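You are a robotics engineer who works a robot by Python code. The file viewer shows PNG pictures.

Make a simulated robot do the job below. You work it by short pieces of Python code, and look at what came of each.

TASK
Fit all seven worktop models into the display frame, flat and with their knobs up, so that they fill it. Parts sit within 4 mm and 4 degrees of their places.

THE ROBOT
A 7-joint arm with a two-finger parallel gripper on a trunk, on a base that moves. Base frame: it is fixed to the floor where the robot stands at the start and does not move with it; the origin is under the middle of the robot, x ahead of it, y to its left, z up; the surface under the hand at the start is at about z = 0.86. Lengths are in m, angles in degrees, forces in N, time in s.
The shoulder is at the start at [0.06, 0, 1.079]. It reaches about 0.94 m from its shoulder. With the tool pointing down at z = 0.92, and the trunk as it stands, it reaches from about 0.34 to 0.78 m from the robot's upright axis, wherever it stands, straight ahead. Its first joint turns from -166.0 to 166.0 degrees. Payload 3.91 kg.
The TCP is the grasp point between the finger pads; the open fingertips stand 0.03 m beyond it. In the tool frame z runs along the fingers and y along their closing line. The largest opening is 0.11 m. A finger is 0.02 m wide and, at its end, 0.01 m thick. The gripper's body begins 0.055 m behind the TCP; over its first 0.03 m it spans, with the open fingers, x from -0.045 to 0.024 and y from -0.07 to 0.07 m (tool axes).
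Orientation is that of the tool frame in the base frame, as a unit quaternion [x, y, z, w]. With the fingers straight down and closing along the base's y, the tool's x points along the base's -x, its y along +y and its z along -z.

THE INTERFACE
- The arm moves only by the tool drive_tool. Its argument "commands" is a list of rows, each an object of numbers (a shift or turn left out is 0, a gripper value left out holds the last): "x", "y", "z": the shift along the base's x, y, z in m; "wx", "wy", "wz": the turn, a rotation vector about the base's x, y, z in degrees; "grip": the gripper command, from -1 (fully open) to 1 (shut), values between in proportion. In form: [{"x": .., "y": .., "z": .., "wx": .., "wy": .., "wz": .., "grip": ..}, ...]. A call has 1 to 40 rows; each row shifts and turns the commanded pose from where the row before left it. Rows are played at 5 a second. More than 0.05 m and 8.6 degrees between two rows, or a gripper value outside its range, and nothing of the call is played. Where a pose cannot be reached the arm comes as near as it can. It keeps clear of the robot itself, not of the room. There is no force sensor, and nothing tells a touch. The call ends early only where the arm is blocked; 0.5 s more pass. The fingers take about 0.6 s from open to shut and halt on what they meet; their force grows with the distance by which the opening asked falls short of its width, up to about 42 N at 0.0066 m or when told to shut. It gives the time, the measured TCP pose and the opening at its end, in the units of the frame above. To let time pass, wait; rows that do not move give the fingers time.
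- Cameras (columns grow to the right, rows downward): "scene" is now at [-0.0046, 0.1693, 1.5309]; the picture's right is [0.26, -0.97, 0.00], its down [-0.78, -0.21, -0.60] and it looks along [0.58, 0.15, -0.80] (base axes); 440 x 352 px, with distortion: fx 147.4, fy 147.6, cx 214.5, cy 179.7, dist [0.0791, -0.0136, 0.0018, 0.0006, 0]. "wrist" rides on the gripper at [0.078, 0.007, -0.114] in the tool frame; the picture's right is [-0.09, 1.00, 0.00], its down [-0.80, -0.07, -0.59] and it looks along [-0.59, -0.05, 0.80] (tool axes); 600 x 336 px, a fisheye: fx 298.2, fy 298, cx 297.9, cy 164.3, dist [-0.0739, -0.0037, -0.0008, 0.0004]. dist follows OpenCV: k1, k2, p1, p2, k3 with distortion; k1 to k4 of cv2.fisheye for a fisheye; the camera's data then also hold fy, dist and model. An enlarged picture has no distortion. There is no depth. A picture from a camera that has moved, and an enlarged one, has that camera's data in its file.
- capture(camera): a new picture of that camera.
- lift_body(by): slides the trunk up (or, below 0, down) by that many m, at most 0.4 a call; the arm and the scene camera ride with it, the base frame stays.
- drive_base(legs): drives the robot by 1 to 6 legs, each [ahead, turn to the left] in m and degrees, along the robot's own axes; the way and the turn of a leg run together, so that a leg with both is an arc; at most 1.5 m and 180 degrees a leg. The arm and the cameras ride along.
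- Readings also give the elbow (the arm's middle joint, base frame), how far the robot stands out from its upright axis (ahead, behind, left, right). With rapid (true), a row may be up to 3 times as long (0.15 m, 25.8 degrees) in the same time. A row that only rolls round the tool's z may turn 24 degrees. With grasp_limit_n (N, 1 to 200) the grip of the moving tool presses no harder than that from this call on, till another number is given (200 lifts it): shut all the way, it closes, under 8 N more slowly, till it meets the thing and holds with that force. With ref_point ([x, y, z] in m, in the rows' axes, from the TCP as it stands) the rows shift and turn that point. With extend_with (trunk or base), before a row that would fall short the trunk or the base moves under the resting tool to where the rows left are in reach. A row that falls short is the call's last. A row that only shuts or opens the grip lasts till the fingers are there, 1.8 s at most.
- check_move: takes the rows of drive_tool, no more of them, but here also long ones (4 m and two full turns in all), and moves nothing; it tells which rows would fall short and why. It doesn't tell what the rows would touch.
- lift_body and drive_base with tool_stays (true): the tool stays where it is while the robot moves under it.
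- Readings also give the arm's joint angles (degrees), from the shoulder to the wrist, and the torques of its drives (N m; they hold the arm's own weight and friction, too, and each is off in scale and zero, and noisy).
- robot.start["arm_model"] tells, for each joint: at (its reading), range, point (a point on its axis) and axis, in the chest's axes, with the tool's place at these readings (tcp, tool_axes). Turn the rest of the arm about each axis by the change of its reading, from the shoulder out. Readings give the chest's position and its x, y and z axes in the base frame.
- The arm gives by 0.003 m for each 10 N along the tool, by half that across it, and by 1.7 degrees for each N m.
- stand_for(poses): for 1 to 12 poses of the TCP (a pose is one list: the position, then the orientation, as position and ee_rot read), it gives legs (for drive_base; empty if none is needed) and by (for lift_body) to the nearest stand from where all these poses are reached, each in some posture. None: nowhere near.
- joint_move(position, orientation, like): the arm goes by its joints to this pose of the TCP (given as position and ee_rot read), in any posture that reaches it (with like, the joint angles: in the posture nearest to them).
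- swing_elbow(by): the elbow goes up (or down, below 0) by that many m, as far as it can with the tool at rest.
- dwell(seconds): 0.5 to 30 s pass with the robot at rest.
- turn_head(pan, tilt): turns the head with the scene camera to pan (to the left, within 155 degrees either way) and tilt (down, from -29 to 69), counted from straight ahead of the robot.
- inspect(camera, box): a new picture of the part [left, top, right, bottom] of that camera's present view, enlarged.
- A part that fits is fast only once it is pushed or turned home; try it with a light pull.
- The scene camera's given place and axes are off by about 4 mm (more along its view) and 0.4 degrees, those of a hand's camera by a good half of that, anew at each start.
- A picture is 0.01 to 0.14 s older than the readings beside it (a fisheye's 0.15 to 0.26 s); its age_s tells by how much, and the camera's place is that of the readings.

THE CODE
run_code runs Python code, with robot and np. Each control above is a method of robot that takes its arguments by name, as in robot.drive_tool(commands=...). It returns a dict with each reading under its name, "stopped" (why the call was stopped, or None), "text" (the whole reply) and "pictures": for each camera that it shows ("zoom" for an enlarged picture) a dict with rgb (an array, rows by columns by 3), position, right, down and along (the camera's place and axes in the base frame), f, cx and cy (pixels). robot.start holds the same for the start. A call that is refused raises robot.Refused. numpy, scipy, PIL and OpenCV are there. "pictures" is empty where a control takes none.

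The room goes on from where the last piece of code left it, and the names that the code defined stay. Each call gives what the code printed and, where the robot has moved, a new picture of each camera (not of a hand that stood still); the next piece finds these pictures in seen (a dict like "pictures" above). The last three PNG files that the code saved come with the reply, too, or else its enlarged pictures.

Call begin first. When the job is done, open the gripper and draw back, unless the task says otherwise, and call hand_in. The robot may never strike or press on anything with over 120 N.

Request:
begin()

```text
The code runs in /workdir/runs/start0.
time_s: 0.0
position: [0.4285, -0.2034, 1.2048]
ee_rot: [0.0, 1.0, -0.001, 0.0]
opening: 0.1103
joint angles: [26.4, 5.2, -2.7, 98.2, 0.2, 76.7, -29.1]
joint torques: [0.74, -10.99, 0.02, -9.12, -0.05, 0.18, 0.2]
elbow: [0.1219, -0.0335, 1.4536]
trunk travel left (down, up): [-0.524, 0.086]
robot x, y, heading: [-0.0033, -0.004, -0.2]
stands out: [0.482, 0.25, 0.262, 0.273]
chest position: [-0.0004, -0.0004, 1.079]
chest axes: [[1.0, 0.0, 0.0], [0.0, 1.0, 0.0], [0.0, 0.0, 1.0]]
head pan, tilt: [15.0, 53.5]
at 0 s; pictures: scene, wrist
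```

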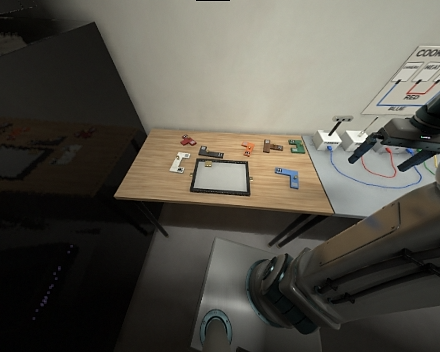

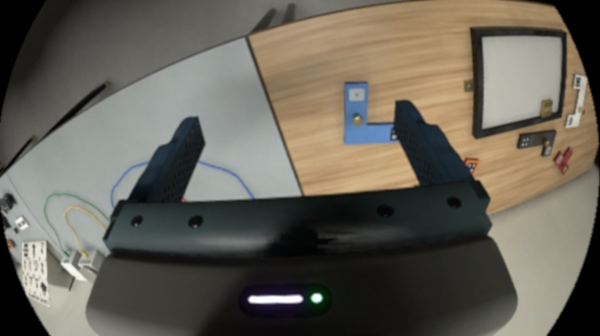

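```python
print(robot.start.keys())
for k,v in robot.start.items():
    if k not in('pictures','text'): print(k,v)
for c,p in robot.start['pictures'].items():
    print(c,{k:v for k,v in p.items() if k!='rgb'})
r=robot.inspect(camera='scene',box=[160,120,320,210])
print(r['text'])
print({k:v for k,v in r['pictures']['zoom'].items() if k!='rgb'}, r['pictures']['zoom']['rgb'].shape)
```

```text
dict_keys(['stopped', 'text', 'time_s', 'position', 'ee_rot', 'opening', 'joint angles', 'joint torques', 'elbow', 'trunk travel left (down, up)', 'robot x, y, heading', 'stands out', 'chest position', 'chest axes', 'head pan, tilt', 'pictures', 'arm_model'])
stopped None
time_s 0.0
position [0.4285, -0.2034, 1.2048]
ee_rot [0.0, 1.0, -0.001, 0.0]
opening 0.1103
joint angles [26.4, 5.2, -2.7, 98.2, 0.2, 76.7, -29.1]
joint torques [0.74, -10.99, 0.02, -9.12, -0.05, 0.18, 0.2]
elbow [0.1219, -0.0335, 1.4536]
trunk travel left (down, up) [-0.524, 0.086]
robot x, y, heading [-0.0033, -0.004, -0.2]
stands out [0.482, 0.25, 0.262, 0.273]
chest position [-0.0004, -0.0004, 1.079]
chest axes [[1.0, 0.0, 0.0], [0.0, 1.0, 0.0], [0.0, 0.0, 1.0]]
head pan, tilt [15.0, 53.5]
arm_model {'at': [26.36, 5.16, -2.7, 98.19, 0.25, 76.66, -29.11], 'range': [[-164.0, 164.0], [-84.0, 118.0], [-147.0, 147.0], [2.0, 147.0], [-164.0, 164.0], [-115.0, 115.0], [-172.0, 172.0]], 'point': [[0.06, 0.0, -0.1599], [0.06, 0.0, 0.0001], [0.0692, -0.0046, 0.1136], [0.1235, -0.0335, 0.3751], [0.2264, -0.0906, 0.3861], [0.4287, -0.2033, 0.3311], [0.4287, -0.2032, 0.2611]], 'axis': [[0.0, 0.0, -1.0], [0.4441, 0.896, 0.0], [0.0805, -0.0399, 0.996], [0.4856, 0.8742, -0.0042], [0.8501, -0.4733, -0.2308], [0.4864, 0.8737, 0.0], [-0.0001, 0.0, -1.0]], 'slides': [False, False, False, False, False, False, False], 'tcp': [0.4287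, -0.2032, 0.1261], 'tool_axes': [[-1.0, -0.0001, 0.0001], [-0.0001, 1.0, 0.0], [-0.0001, 0.0, -1.0]]}
scene {'position': array([-0.0046,  0.1693,  1.5309]), 'right': array([ 0.2594, -0.9658,  0.    ]), 'down': array([-0.7759, -0.2084, -0.5955]), 'along': array([ 0.5751,  0.1545, -0.8034]), 'f': 147.4, 'cx': 214.5, 'cy': 179.7, 'fy': 147.6, 'dist': array([ 0.0791, -0.0136,  0.0018,  0.0006,  0.    ]), 'model': 'radial', 'age_s': 0.023}
wrist {'position': array([ 0.352 , -0.197 ,  1.3184]), 'right': array([8.750e-02, 9.961e-01, 3.000e-04]), 'down': array([ 0.8023, -0.0706,  0.5927]), 'along': array([ 0.5905, -0.0516, -0.8054]), 'f': 298.2, 'cx': 297.9, 'cy': 164.3, 'fy': 298.0, 'dist': array([-0.0739, -0.0037, -0.0008,  0.0004]), 'model': 'fisheye', 'age_s': 0.199}
2.82 times; it has an f, cx and cy of its own
{'position': array([-0.0046,  0.1693,  1.5309]), 'right': array([ 0.2594, -0.9658,  0.    ]), 'down': array([-0.7759, -0.2084, -0.5955]), 'along': array([ 0.5751,  0.1545, -0.8034]), 'f': 416.3, 'cx': 152.3, 'cy': 216.1, 'age_s': 0.023} (351, 440, 3)
at 0 s; pictures: 002_zoom.png
```

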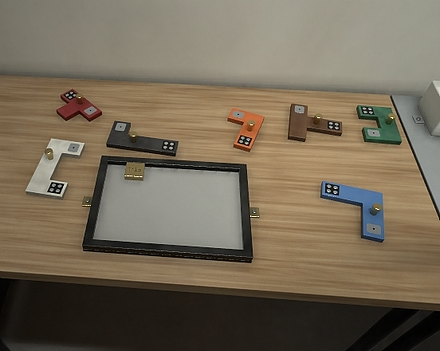

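```python
from PIL import Image
def save(name,rgb,s=1):
    im=Image.fromarray(np.asarray(rgb).astype(np.uint8))
    if s!=1: im=im.resize((int(im.width*s),int(im.height*s)),Image.LANCZOS)
    im.save(name)
Z=[]
for i,b in enumerate([[165,128,235,184],[235,128,310,195],[182,150,258,204]]):
    r=robot.inspect(camera='scene',box=b)
    Z.append(r['pictures']['zoom'])
    save(f'z{i}.png',r['pictures']['zoom']['rgb'],2)
    print(r['text'])
```

```text
6.32 times; it has an f, cx and cy of its own
5.29 times; it has an f, cx and cy of its own
5.82 times; it has an f, cx and cy of its own
at 0 s; pictures: z0.png, z1.png, z2.png
```

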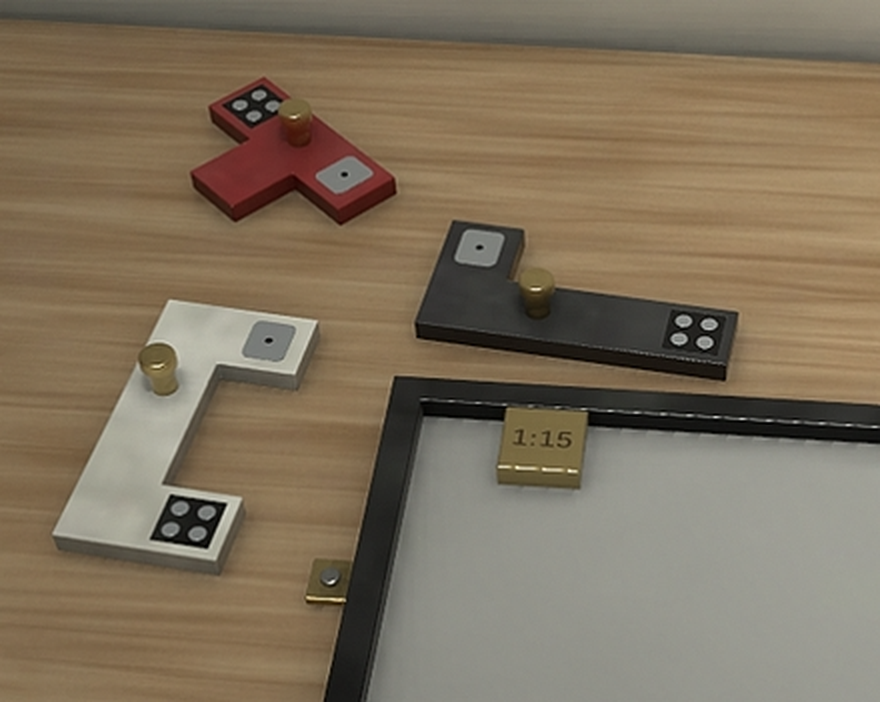

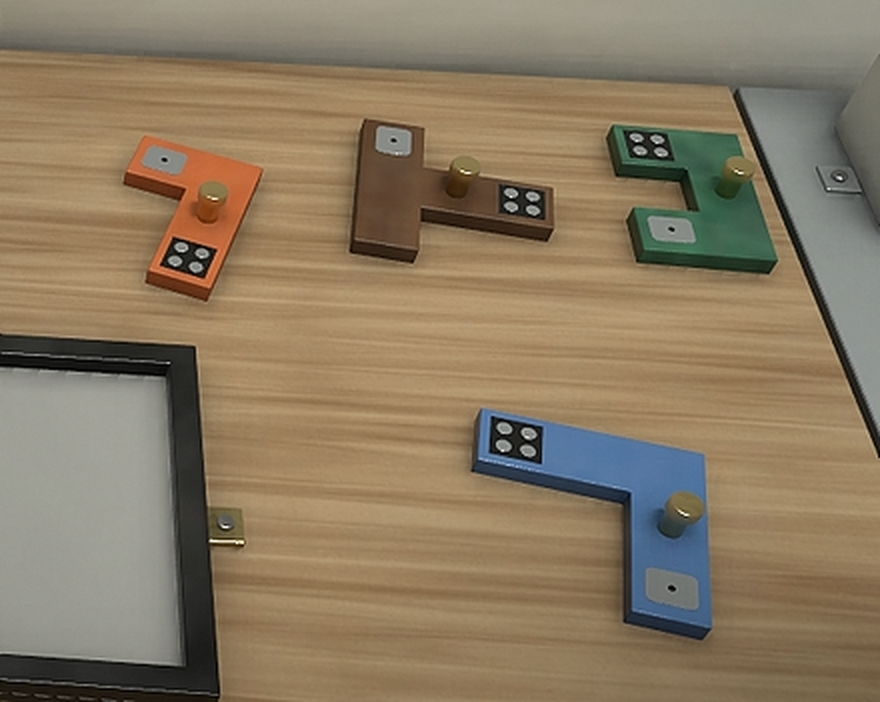

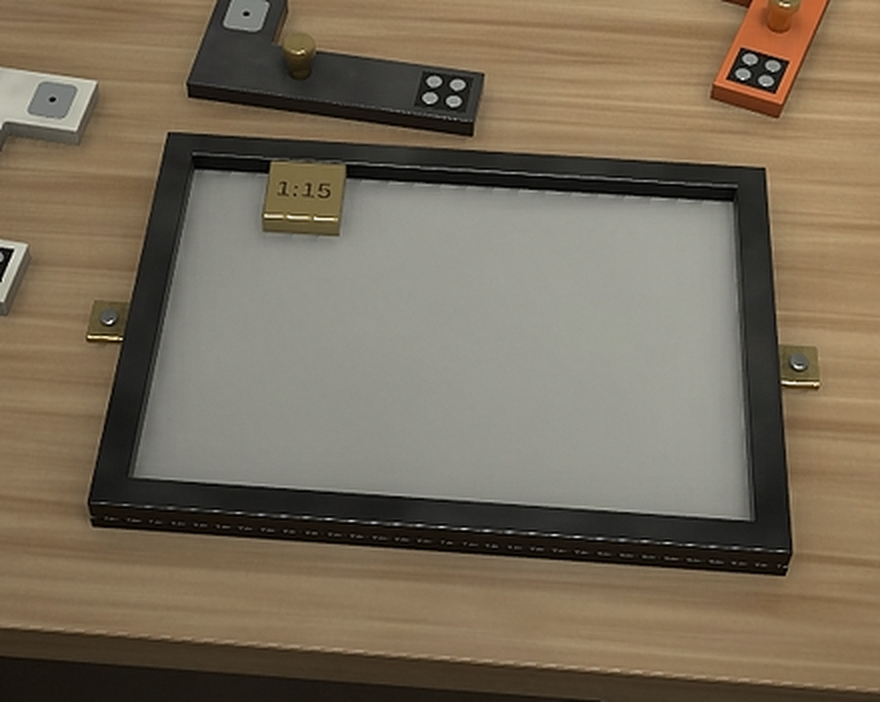

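```python
import cv2
from scipy.spatial.transform import Rotation as Rot
def proj(cam,P):
    P=np.asarray(P,float); d=P-cam['position']
    x=d@cam['right'];y=d@cam['down'];z=d@cam['along']
    f=cam['f'];fy=cam.get('fy',f);m=cam.get('model')
    if m=='fisheye':
        r=np.hypot(x,y)+1e-12;th=np.arctan2(r,z);k=cam['dist']
        td=th*(1+k[0]*th**2+k[1]*th**4+k[2]*th**6+k[3]*th**8)
        u=x/r*td;v=y/r*td
    else:
        u=x/z;v=y/z
        if m=='radial':
            k1,k2,p1,p2,k3=cam['dist'];r2=u*u+v*v;s=1+k1*r2+k2*r2**2+k3*r2**3
            u,v=u*s+2*p1*u*v+p2*(r2+2*u*u), v*s+p1*(r2+2*v*v)+2*p2*u*v
    return np.stack([cam['cx']+f*u,cam['cy']+fy*v],-1)
def ray(cam,uv):
    uv=np.asarray(uv,float);m=cam.get('model');f=cam['f'];fy=cam.get('fy',f)
    K=np.array([[f,0,cam['cx']],[0,fy,cam['cy']],[0,0,1]])
    p=uv.reshape(-1,1,2)
    if m=='fisheye': q=cv2.fisheye.undistortPoints(p,K,np.array(cam['dist'],float)).reshape(-1,2)
    elif m=='radial': q=cv2.undistortPoints(p,K,np.array(cam['dist'],float)).reshape(-1,2)
    else: q=(uv.reshape(-1,2)-[cam['cx'],cam['cy']])/[f,fy]
    d=q[:,:1]*cam['right']+q[:,1:]*cam['down']+cam['along']
    d/=np.linalg.norm(d,axis=1,keepdims=True)
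    return d.reshape(uv.shape[:-1]+(3,))
def onz(cam,uv,z):
    d=ray(cam,uv);t=(z-cam['position'][2])/d[...,2]
    return cam['position']+d*t[...,None]
def top(cam,z,x0,x1,y0,y1,res=0.001,grid=0.05):
    # rows: x from x1 down to x0 ; columns: y from y1 to y0
    xs=np.arange(x1,x0,-res);ys=np.arange(y1,y0,-res)
    X,Y=np.meshgrid(xs,ys,indexing='ij')
    uv=proj(cam,np.stack([X,Y,np.full_like(X,z)],-1)).astype(np.float32)
    im=cv2.remap(np.ascontiguousarray(cam['rgb']).astype(np.uint8),uv[...,0],uv[...,1],cv2.INTER_CUBIC)
    if grid:
        for gx in np.arange(np.ceil(x0/grid)*grid,x1,grid):
            r=int(round((x1-gx)/res));cv2.line(im,(0,r),(12,r),(255,255,0),1);cv2.putText(im,'%.2f'%gx,(13,r+4),0,0.35,(255,255,0),1)
        for gy in np.arange(np.ceil(y0/grid)*grid,y1,grid):
            c=int(round((y1-gy)/res));cv2.line(im,(c,0),(c,12),(255,255,0),1);cv2.putText(im,'%.2f'%gy,(c-12,24),0,0.35,(255,255,0),1)
    return im
r=robot.inspect(camera='scene',box=[160,120,320,210]);z0=r['pictures']['zoom']
save('t0.png',top(z0,0.872,0.3,0.85,-0.25,0.55,0.0008))
save('t1.png',top(robot.start['pictures']['wrist'],0.872,0.3,0.85,-0.25,0.55,0.0008))
```

```text
at 0 s; pictures: t0.png, t1.png
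```

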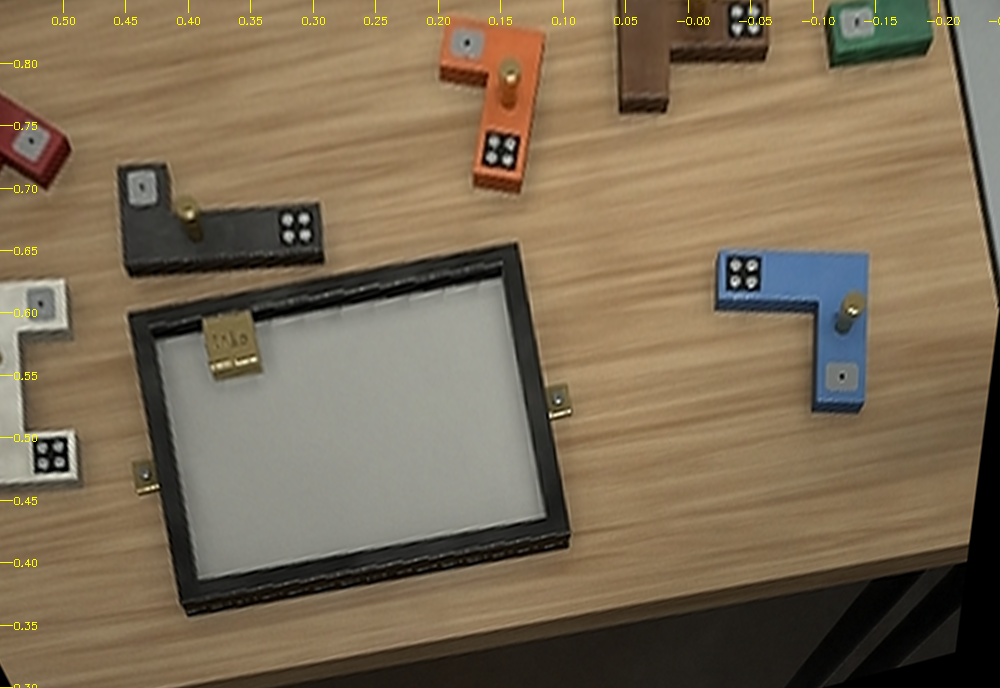

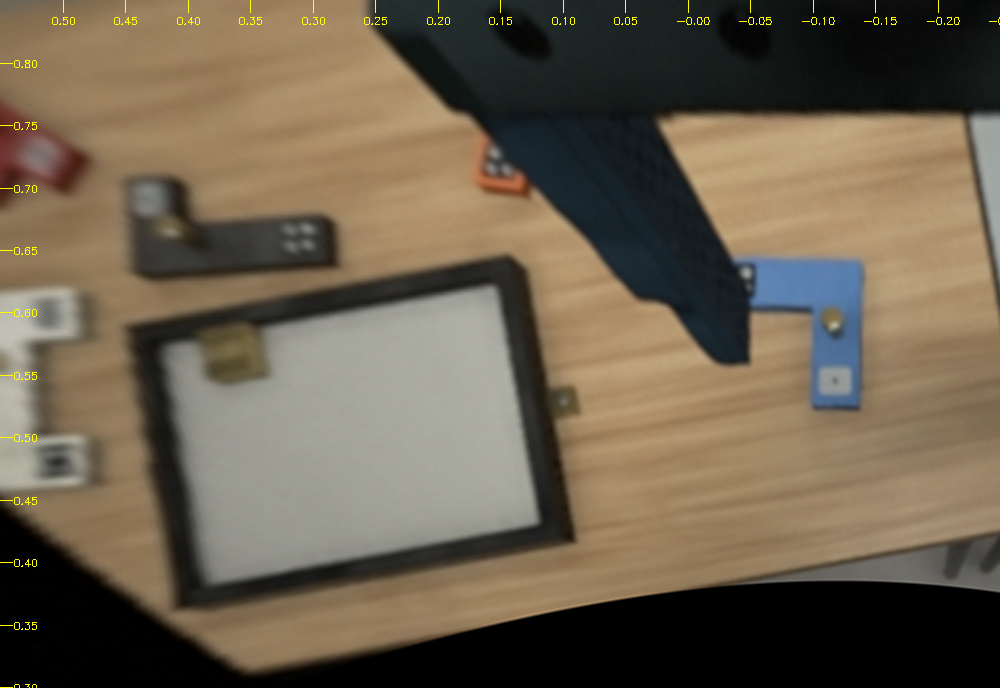

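```python
save('t0.png',top(z0,0.872,0.25,1.0,-0.3,0.7,0.0009))
# cells as (row, col), row down = -x, col right = -y, in the top view
shapes={
 'black':[(0,0),(1,0),(1,1),(1,2),(1,3)],
 'orange':[(0,0),(0,1),(1,1),(2,1)],
 'blue':[(0,0),(0,1),(0,2),(1,2),(2,2)],
 'brown':[(0,0),(1,0),(2,0),(1,1),(1,2)],
 'green':[(0,0),(0,1),(1,1),(2,1),(2,0)],
 'white':[(0,0),(0,1),(1,0),(2,0),(3,0),(3,1)],
 'red':[(0,1),(1,1),(2,1),(1,0)],
}
def rots(c):
    out=[]
    for k in range(4):
        a=np.array(c)
        for _ in range(k): a=np.stack([-a[:,1],a[:,0]],1)  # ccw in picture
        a=a-a.min(0); s=tuple(sorted(map(tuple,a)))
        if s not in [o[1] for o in out]: out.append((k,s))
    return out
sols=[]
def rec(free,left,cur):
    if not left: sols.append(dict(cur));return
    f=min(free)
    for n in left:
        for k,s in rots(shapes[n]):
            o=(f[0]-s[0][0],f[1]-s[0][1]);cs={(a+o[0],b+o[1]) for a,b in s}
            if cs<=free: rec(free-cs,[m for m in left if m!=n],cur+[(n,(k,sorted(cs)))])
rec({(a,b) for a in range(5) for b in range(7)}-{(0,1)},list(shapes),[])
print(len(sols))
for s in sols:
    g=[['##']*7 for _ in range(5)]
    for n,(k,cs) in s.items():
        for a,b in cs:g[a][b]={'black':'K ','orange':'O ','blue':'B ','brown':'N ','green':'G ','white':'W ','red':'R '}[n]
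    print('\n'.join(''.join(x) for x in g));print({n:v[0] for n,v in s.items()});print()
```

```text
1
O ##N N N R K 
O G G N R R K 
O O G N B R K 
W G G W B K K 
W W W W B B B 
{'orange': 2, 'brown': 3, 'red': 0, 'black': 1, 'green': 0, 'blue': 2, 'white': 1}
at 0 s; pictures: t0.png
```

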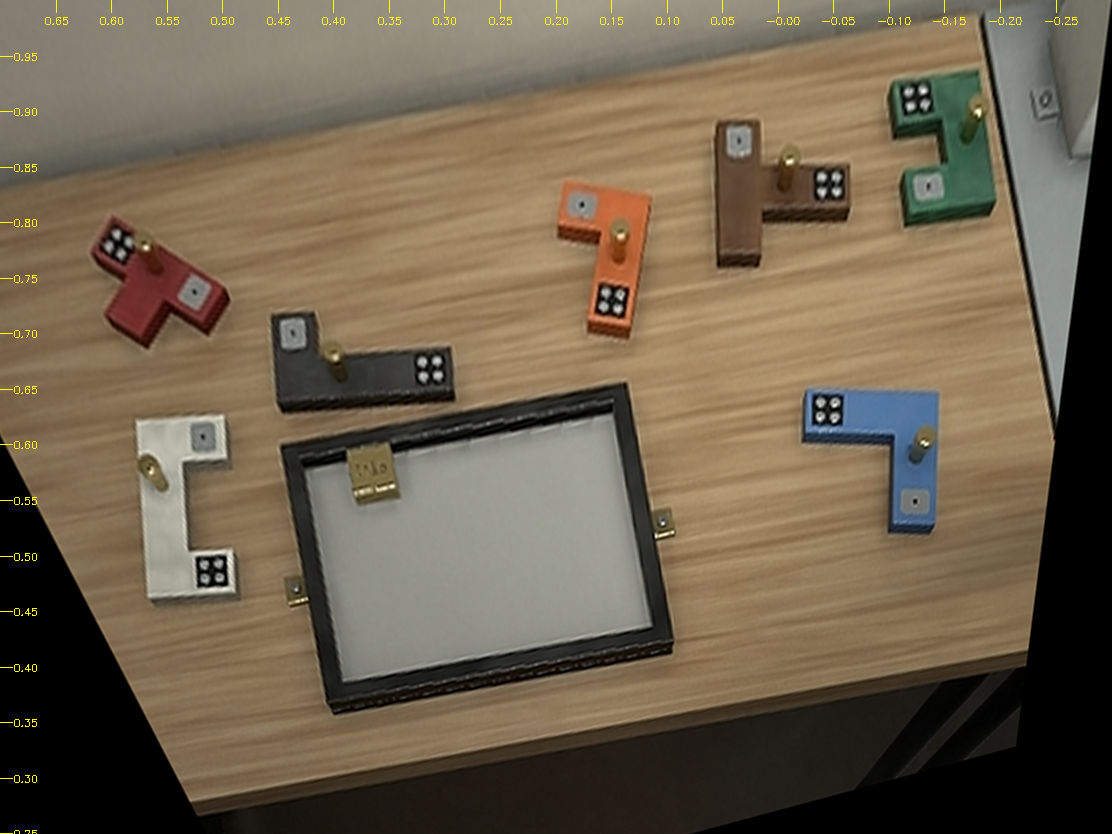

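```python
def quat(yaw):  # fingers down; yaw 0: tool x along -X (camera on robot's side)
    return (Rot.from_euler('z',yaw,degrees=True)*Rot.from_quat([0,1,0,0])).as_quat()
K0={'red':(0.755,0.555),'white':(0.565,0.555),'black':(0.665,0.393),'orange':(0.77,0.142),'brown':(0.835,-0.008),'green':(0.88,-0.17),'blue':(0.59,-0.125)}
poses=[[x,y,0.93]+list(quat(10)) for x,y in K0.values()]+[[0.41,0.335,0.91]+list(quat(10)),[0.473,0.223,0.91]+list(quat(10))]
print(robot.stand_for(poses=poses)['text'])
r=robot.turn_head(pan=15,tilt=69);print(r['text'])
save('a.png',r['pictures']['scene']['rgb'],2) if r['pictures'] else None
r=robot.turn_head(pan=70,tilt=50);r=robot.capture(camera='scene')
save('b.png',r['pictures']['scene']['rgb'],2)
r=robot.turn_head(pan=-50,tilt=55);r=robot.capture(camera='scene')
save('c.png',r['pictures']['scene']['rgb'],2)
r=robot.turn_head(pan=15,tilt=53.5)
```

```text
legs: [[0.0, 14.0], [0.3092, 0.0], [0.0, -14.0]]
by: -0.2
time_s: 1.2
position: [0.4285, -0.2034, 1.2048]
ee_rot: [0.0, 1.0, -0.001, 0.0]
opening: 0.1103
joint angles: [26.4, 5.2, -2.7, 98.2, 0.2, 76.7, -29.1]
joint torques: [0.77, -11.24, 0.27, -9.19, -0.1, 0.18, 0.14]
elbow: [0.1219, -0.0335, 1.4536]
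trunk travel left (down, up): [-0.524, 0.086]
robot x, y, heading: [-0.0033, -0.004, -0.2]
stands out: [0.482, 0.25, 0.258, 0.273]
chest position: [-0.0004, -0.0004, 1.079]
chest axes: [[1.0, 0.0, 0.0], [0.0, 1.0, 0.0], [0.0, 0.0, 1.0]]
head pan, tilt: [15.0, 68.8]
at 7 s; pictures: scene, wrist, b.png, c.png
```

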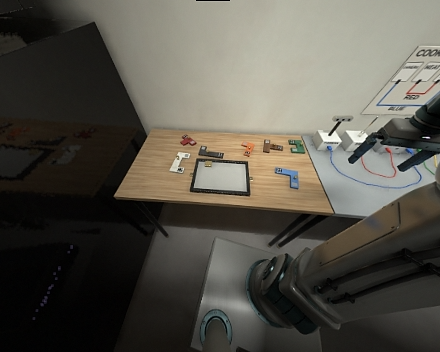

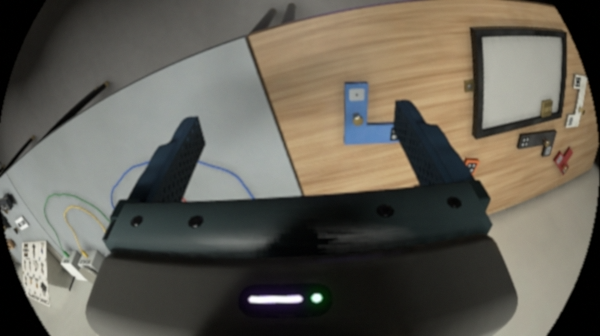

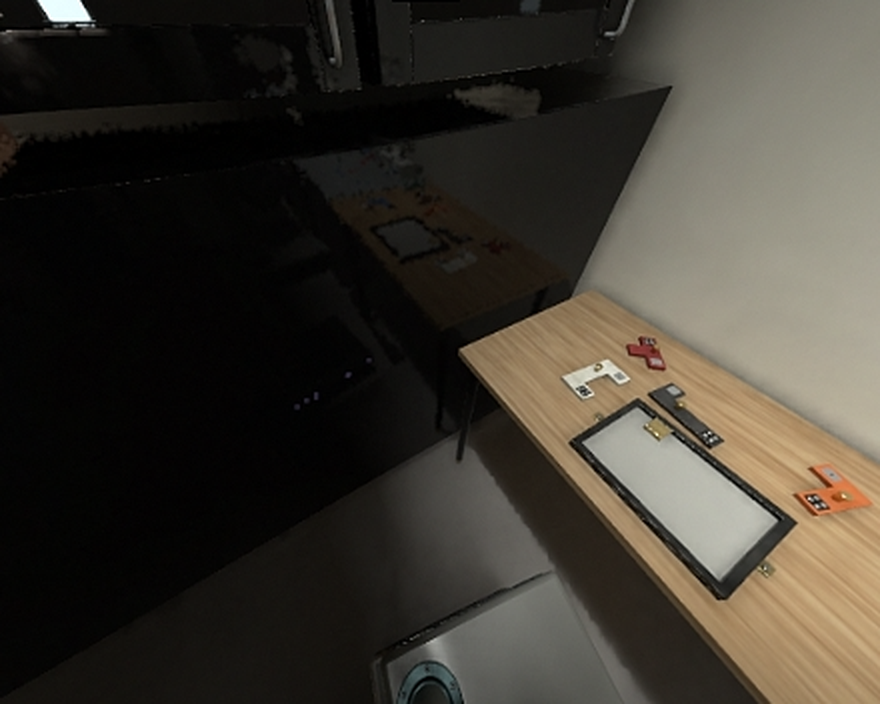

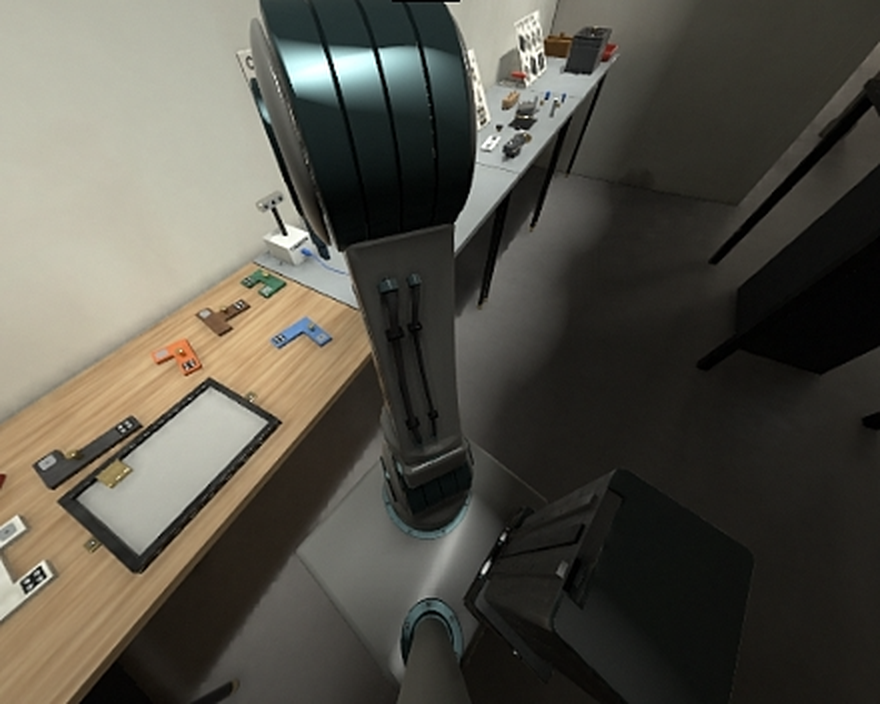

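```python
s=robot.start['pictures']['scene']
for z in (0.72,0.79,0.84): print(z,onz(s,[[215,238],[275,252],[215,325],[275,290],[193,345]],z).round(3).tolist())
print('edge',onz(s,[[115,197],[332,214]],0.86).round(3), onz(s,[[152,129],[302,136]],0.86).round(3))
r=robot.turn_head(pan=155,tilt=55);r=robot.capture(camera='scene')
save('b.png',r['pictures']['scene']['rgb'],2)
r=robot.turn_head(pan=-150,tilt=50);r=robot.capture(camera='scene')
save('c.png',r['pictures']['scene']['rgb'],2)
r=robot.turn_head(pan=0,tilt=60)
```

```text
0.72 [[0.21, 0.224, 0.72], [0.227, -0.076, 0.72], [-0.09, 0.145, 0.72], [0.078, -0.076, 0.72], [-0.157, 0.209, 0.72]]
0.79 [[0.191, 0.22, 0.79], [0.207, -0.055, 0.79], [-0.083, 0.147, 0.79], [0.071, -0.055, 0.79], [-0.144, 0.205, 0.79]]
0.84 [[0.178, 0.216, 0.84], [0.193, -0.04, 0.84], [-0.077, 0.148, 0.84], [0.066, -0.04, 0.84], [-0.135, 0.203, 0.84]]
edge [[ 0.24   0.757  0.86 ]
 [ 0.427 -0.281  0.86 ]] [[ 0.807  0.867  0.86 ]
 [ 1.002 -0.194  0.86 ]]
at 17 s; pictures: scene, wrist, b.png, c.png
```

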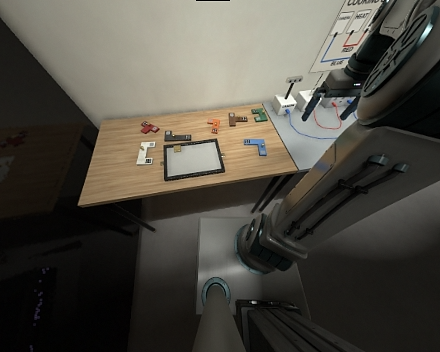

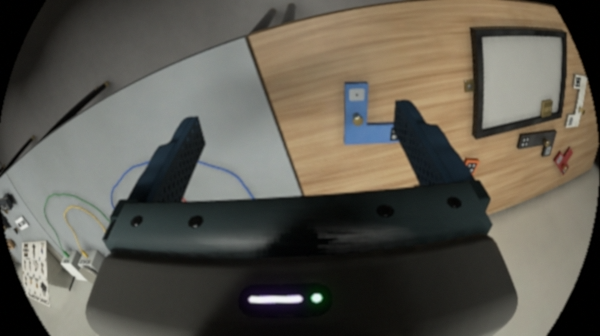

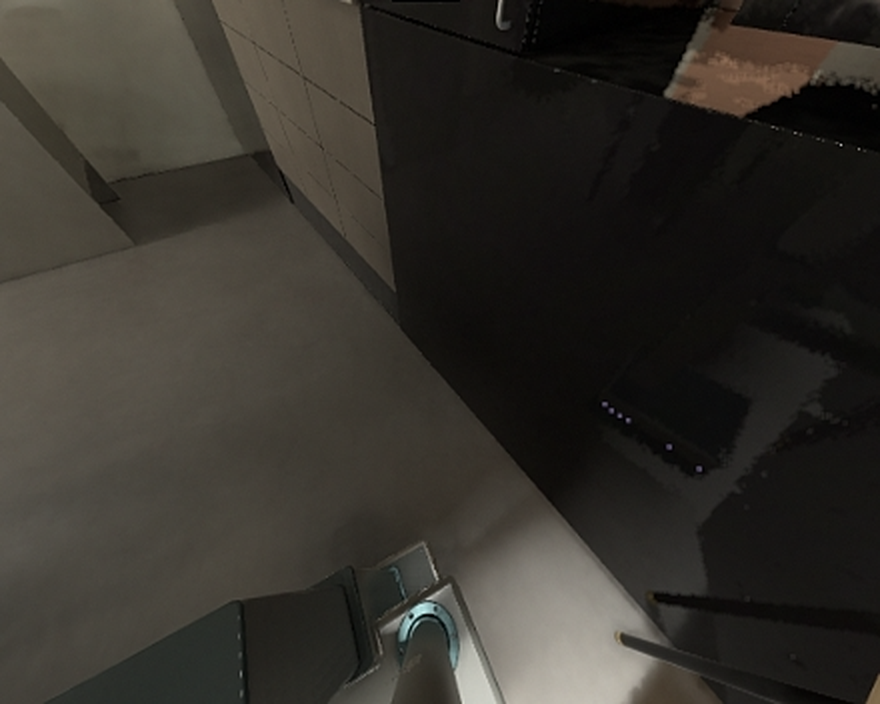

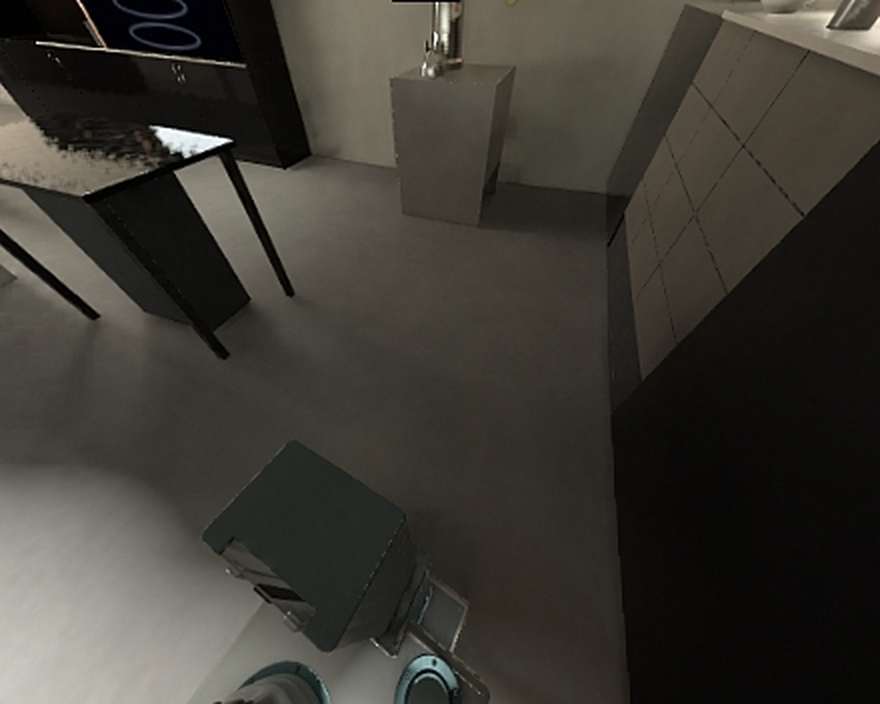

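```python
A=np.radians(10.3);U=np.array([np.cos(A),np.sin(A),0]);V=np.array([-np.sin(A),np.cos(A),0])
def uv_(P): P=np.asarray(P); return np.stack([P[...,:2]@U[:2],P[...,:2]@V[:2]],-1)
r=robot.inspect(camera='scene',box=[180,160,320,272]);zz=r['pictures']['zoom']
save('a.png',np.clip((zz['rgb']/255.)**0.6*255,0,255),2)
print(uv_(onz(seen['scene'],[[252,212],[260,210]],0)))
```

```text
[[ 0.42969062 -0.32563555]
 [ 0.43625075 -0.41480946]]
at 17 s; pictures: a.png
```

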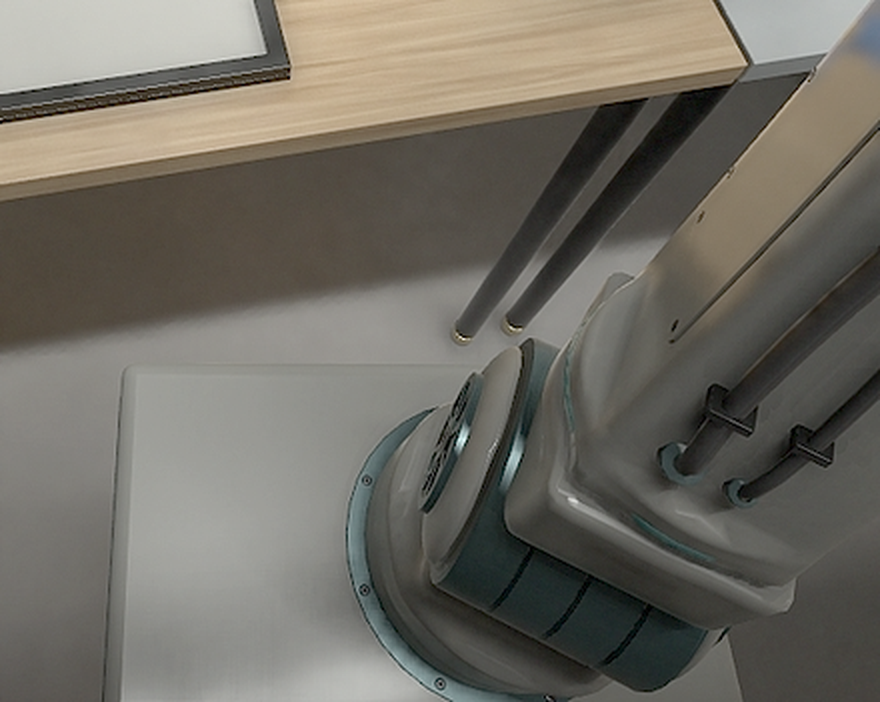

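```python
S={}
def upd(r):
    S['p']=np.array(r['position']);S['R']=Rot.from_quat(r['ee_rot']);S['o']=r['opening'];S['r']=r
    if r.get('stopped'): print('STOPPED',r['stopped'])
    return r
def yaw_of(R):
    x=R.as_matrix()[:,0];return np.degrees(np.arctan2(-x[1],-x[0]))
def rows_to(p,yaw=None,step=0.04,astep=8,R=None,dyaw=None):
    d=np.asarray(p,float)-S['p']
    if R is None: R=S['R'] if yaw is None else Rot.from_quat(quat(yaw))
    w=(R*S['R'].inv()).as_rotvec(degrees=True)
    n=int(max(1,np.ceil(np.linalg.norm(d)/step),np.ceil(np.linalg.norm(w)/astep)))
    return [dict(x=d[0]/n,y=d[1]/n,z=d[2]/n,wx=w[0]/n,wy=w[1]/n,wz=w[2]/n) for _ in range(n)]
def go(p,yaw=None,step=0.04,astep=8,R=None,grip=None,**kw):
    rows=rows_to(p,yaw,step,astep,R)
    rows=[{k:float(v) for k,v in x.items()} for x in rows]
    if grip is not None: rows[0]['grip']=grip
    for i in range(0,len(rows),40):
        r=upd(robot.drive_tool(commands=rows[i:i+40],**kw))
        if r['stopped']: break
    return r
def st():
    r=S['r'];z=S['R'].as_matrix()[:,2]
    print('t',r['time_s'],'p',r['position'],'yaw %.2f'%yaw_of(S['R']),'tilt',np.degrees(z[:2]).round(2),'open',r['opening'],'q',r['joint angles'],'base',r['robot x, y, heading'],'chest',r['chest position'])
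upd(robot.start)
r=go([0.14,-0.45,1.2],-45);print(r['text'])
```

```text
time_s: 19.5
position: [0.1399, -0.4495, 1.2004]
ee_rot: [0.384, 0.924, 0.004, 0.001]
opening: 0.1103
joint angles: [55.4, 12.1, -29.4, 91.9, 6.3, 77.9, -40.6]
joint torques: [0.39, -12.24, -0.51, -8.56, -0.15, 0.07, 0.26]
elbow: [0.1086, -0.1044, 1.4413]
joints allow a turn about the tool's z of: [260.0, -130.0]
trunk travel left (down, up): [-0.524, 0.086]
robot x, y, heading: [-0.0033, -0.004, -0.2]
stands out: [0.25, 0.25, 0.258, 0.507]
chest position: [-0.0004, -0.0002, 1.079]
chest axes: [[1.0, 0.0, 0.0], [0.0, 1.0, -0.0003], [0.0, 0.0003, 1.0]]
head pan, tilt: [0.0, 59.9]
at 19 s; pictures: scene, wrist
```

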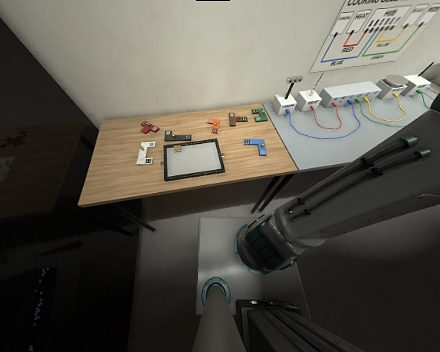

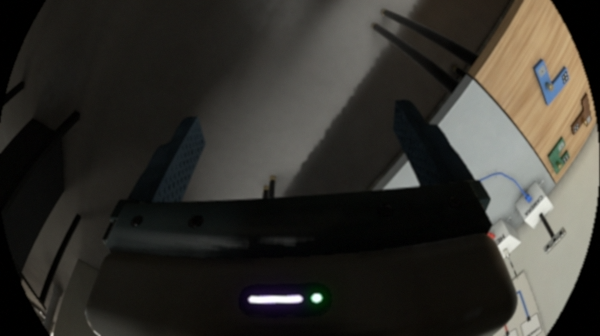

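```python
go([0.45,-0.05,1.15],0)
r=upd(robot.drive_base(legs=[[0,50],[-0.15,0],[0,-39.7],[0.18,0]]));st()
print(uv_(r['robot x, y, heading']),uv_(r['chest position']),r['chest axes'])
```

```text
t 29.4 p [0.5357, -0.0437, 1.149] yaw 10.91 tilt [ 0.15 -0.33] open 0.1103 q [14.6, 3.1, 8.0, 110.1, -0.9, 66.6, -6.3] base [0.0837, -0.0827, 11.3] chest [0.0829, -0.0812, 1.0787]
[ 0.06756423 -0.09633304] [ 0.06704533 -0.09471417] [[0.9816, 0.1911, -0.0005], [-0.1911, 0.9816, -0.0001], [0.0004, 0.0001, 1.0]]
at 29 s; pictures: scene, wrist
```

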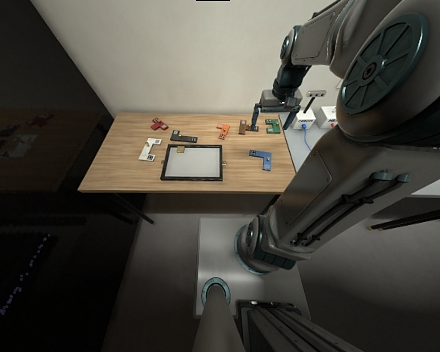

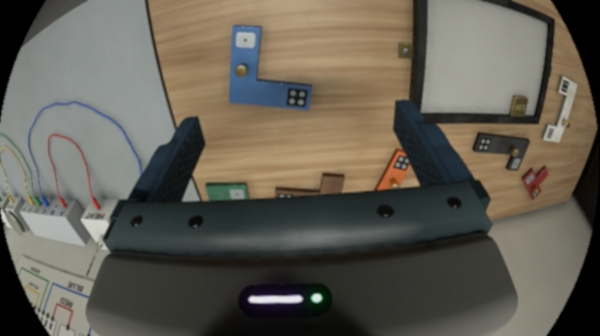

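```python
r=upd(robot.drive_base(legs=[[0.06,0]]));st()
print(uv_(r['robot x, y, heading']),uv_(r['chest position']),r['chest axes'])
r=go([0.56,-0.125,1.02],0);st()
w=r['pictures'].get('wrist') if r['pictures'] else None
print(r['pictures'].keys())
r=robot.inspect(camera='wrist',box=[200,20,400,200]);zz=r['pictures']['zoom'];print(r['text'],{k:v for k,v in zz.items() if k!='rgb'},zz['rgb'].shape)
save('a.png',zz['rgb'],2)
```

```text
t 30.6 p [0.5953, -0.032, 1.1486] yaw 11.02 tilt [ 0.15 -0.33] open 0.1103 q [14.6, 3.1, 8.0, 110.1, -0.9, 66.6, -6.3] base [0.1423, -0.0728, 11.1] chest [0.142, -0.0705, 1.0793]
[ 0.12699004 -0.09707039] [ 0.12710612 -0.09475381] [[0.9815, 0.1917, -0.0007], [-0.1917, 0.9815, -0.0001], [0.0006, 0.0002, 1.0]]
t 32.0 p [0.5565, -0.1267, 1.0212] yaw -0.11 tilt [0. 0.] open 0.1103 q [22.2, 8.2, 0.5, 127.4, -0.3, 44.4, -10.4] base [0.1424, -0.0728, 11.0] chest [0.141, -0.0706, 1.0794]
dict_keys([])
2.55 times; it has an f, cx and cy of its own {'position': array([ 0.4809, -0.1199,  1.135 ]), 'right': array([ 0.0882,  0.9961, -0.0015]), 'down': array([ 0.8019, -0.0701,  0.5934]), 'along': array([ 0.591 , -0.0536, -0.8049]), 'f': 760.7, 'cx': 292.7, 'cy': 468.8, 'age_s': 0.179} (600, 600, 3)
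at 32 s; pictures: scene, wrist, a.png
```

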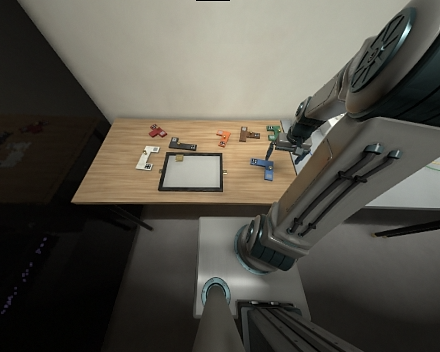

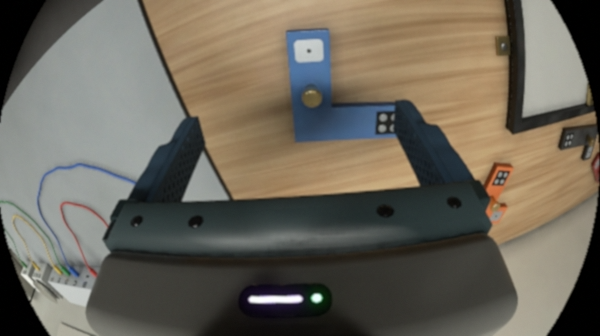

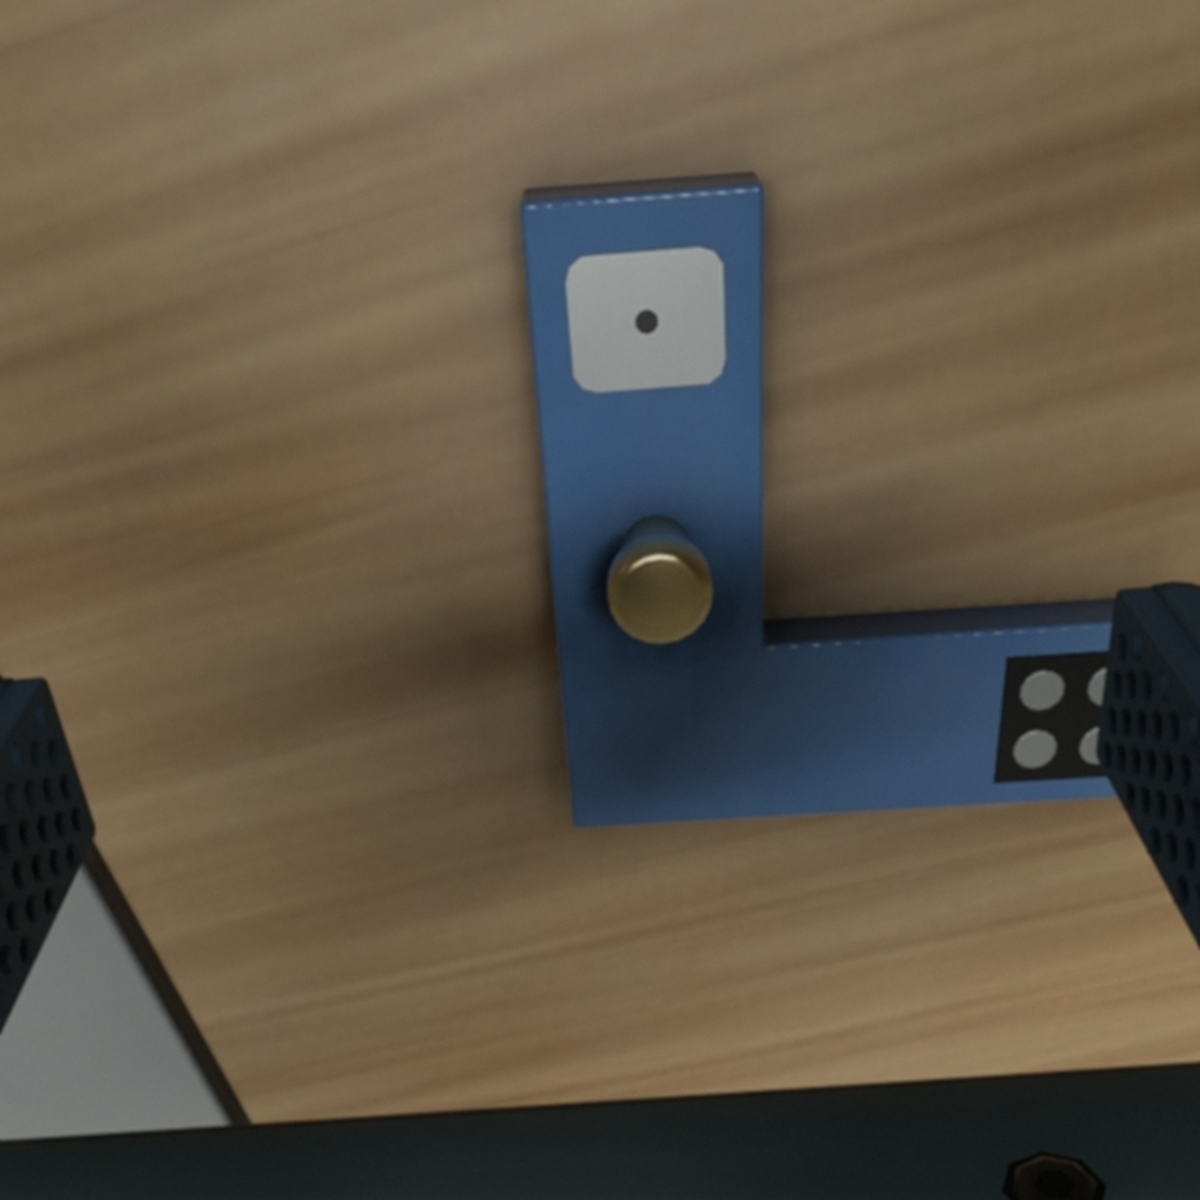

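```python
def goto(p,yaw=None,tol=0.0004,n=3,R=None,**kw):
    if R is None: R=S['R'] if yaw is None else Rot.from_quat(quat(yaw))
    r=go(p,R=R,**kw)
    for i in range(n):
        if r['stopped']: break
        e=np.linalg.norm(S['p']-p);a=np.degrees((R*S['R'].inv()).magnitude())
        if e<tol and a<0.2: break
        r=go(p,R=R)
    return r
MOUNT=dict(p=np.array([0.078,0.007,-0.114]))
W0=robot.start['pictures']['wrist']
# nominal mount from a picture
_R=S['R'].as_matrix()
MOUNT['p']=_R.T@(zz['position']-S['p']);MOUNT['A']=_R.T@np.stack([zz['right'],zz['down'],zz['along']],1)
print(MOUNT)
def fishcam():
    R=S['R'].as_matrix();A_=R@MOUNT['A']
    c={k:W0[k] for k in('f','fy','cx','cy','dist','model')}
    c.update(position=S['p']+R@MOUNT['p'],right=A_[:,0],down=A_[:,1],along=A_[:,2]);return c
def shot(pts,m=6):
    uv=proj(fishcam(),np.array(pts,float).reshape(-1,3))
    b=[max(0,uv[:,0].min()-m),max(0,uv[:,1].min()-m),min(600,uv[:,0].max()+m),min(336,uv[:,1].max()+m)]
    r=robot.inspect(camera='wrist',box=[int(round(x)) for x in b]);c=dict(r['pictures']['zoom'])
    c['tcp']=S['p'].copy();c['R']=S['R'];c['q']=S['r']['joint angles'];return c
def sq(c,h,z=0.872): return [[c[0]+a*h,c[1]+b*h,z] for a in(-1,1) for b in(-1,1)]
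def viewpose(P,yaw,h,al=18):
    d=np.array([np.cos(np.radians(yaw)),np.sin(np.radians(yaw))]);hc=h+0.114-0.872
    xy=np.array(P[:2])+(0.078-hc*np.tan(np.radians(al)))*d
    return np.array([xy[0],xy[1],h])
def mosaic(ims,n=3,name='m.png',s=1):
    h=max(i.shape[0] for i in ims);w=max(i.shape[1] for i in ims);m=np.zeros((h*((len(ims)+n-1)//n),w*n,3),np.uint8)
    for k,i in enumerate(ims): m[k//n*h:k//n*h+i.shape[0],k%n*w:k%n*w+i.shape[1]]=i
    save(name,m,s)
CAL=[]
Pb=[0.59,-0.08]
for yaw,h,al in [(0,1.0,15),(-45,0.99,20),(-90,1.0,12),(-135,1.03,20),(-60,1.08,25),(0,1.08,8),(45,0.99,15),(90,1.0,20),(135,1.02,12)]:
    p=viewpose(Pb,yaw,h,al);r=go(p,yaw);print((S['p']-p).round(4),end=' ');st()
    if r['stopped']:break
    robot.dwell(seconds=0.5);upd(robot.dwell(seconds=0.5))
    CAL.append(shot(sq(Pb,0.06)))
mosaic([top(c,0.872,0.51,0.67,-0.16,0.0,0.0004) for c in CAL])
```

```text
{'p': array([ 0.07561345,  0.00664879, -0.1138    ]), 'A': array([[-0.08620763, -0.8020386 , -0.59110602],
       [ 0.99627441, -0.06849606, -0.05241789],
       [ 0.0015    , -0.5934    ,  0.8049    ]])}
[ 0.0025  0.0005 -0.001 ] t 33.0 p [0.6057, -0.0795, 0.999] yaw -0.00 tilt [-0.11 -0.11] open 0.1103 q [16.1, 15.8, 2.9, 121.2, -1.5, 43.0, -1.3] base [0.1423, -0.0728, 11.1] chest [0.1408, -0.0708, 1.0794]
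[-0.0007  0.0018  0.0009] t 35.5 p [0.5847, -0.0736, 0.9909] yaw -44.82 tilt [ 0.02 -0.26] open 0.1103 q [8.4, 14.4, -5.3, 125.6, 1.7, 40.1, 41.0] base [0.1423, -0.0728, 11.1] chest [0.141, -0.0705, 1.0794]
[-0.0003 -0.0018 -0.0007] t 38.0 p [0.5897, -0.1084, 0.9993] yaw -90.16 tilt [ 0.08 -0.24] open 0.1103 q [4.8, 14.5, -14.9, 123.9, 5.3, 42.0, 78.0] base [0.1423, -0.0728, 11.1] chest [0.1411, -0.0706, 1.0794]
[ 0.0013  0.0007 -0.0007] t 40.6 p [0.6061, -0.0645, 1.0293] yaw -135.18 tilt [ 0.15 -0.06] open 0.1103 q [-7.2, 13.4, -21.3, 119.6, 6.6, 47.9, 128.2] base [0.1423, -0.0728, 11.1] chest [0.1411, -0.0706, 1.0794]
[-0.0016  0.0004  0.0013] t 44.0 p [0.5523, -0.0171, 1.0813] yaw -60.00 tilt [ 0.36 -0.07] open 0.1103 q [-7.3, 1.3, -11.7, 124.2, 0.2, 54.2, 66.6] base [0.1423, -0.0728, 11.1] chest [0.141, -0.0706, 1.0794]
[ 0.0011  0.0021 -0.0005] t 47.0 p [0.6238, -0.0779, 1.0795] yaw 0.46 tilt [-0.23 -0.23] open 0.1103 q [3.4, 11.4, -11.6, 111.9, 2.4, 57.1, -5.4] base [0.1423, -0.0728, 11.1] chest [0.1412, -0.0706, 1.0794]
[ 0.0002 -0.0027 -0.0002] t 49.7 p [0.6014, -0.0715, 0.9898] yaw 45.43 tilt [-0.21 -0.09] open 0.1103 q [9.2, 16.3, -4.1, 122.5, 1.6, 41.5, -48.7] base [0.1423, -0.0728, 11.1] chest [0.1413, -0.0706, 1.0794]
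[-0.0001  0.0011  0.0004] t 52.2 p [0.5899, -0.089, 1.0004] yaw 89.92 tilt [-0.32  0.32] open 0.1103 q [18.8, 14.1, 3.5, 123.7, -0.8, 42.6, -93.5] base [0.1423, -0.0728, 11.1] chest [0.141, -0.0706, 1.0794]
[-0.     -0.0002 -0.0007] t 54.8 p [0.5742, -0.0644, 1.0193] yaw 135.18 tilt [-0.06  0.15] open 0.1103 q [22.7, 9.9, 11.6, 125.7, -2.6, 44.7, -133.5] base [0.1423, -0.0728, 11.1] chest [0.1408, -0.0706, 1.0794]
at 56 s; pictures: scene, wrist, m.png
```

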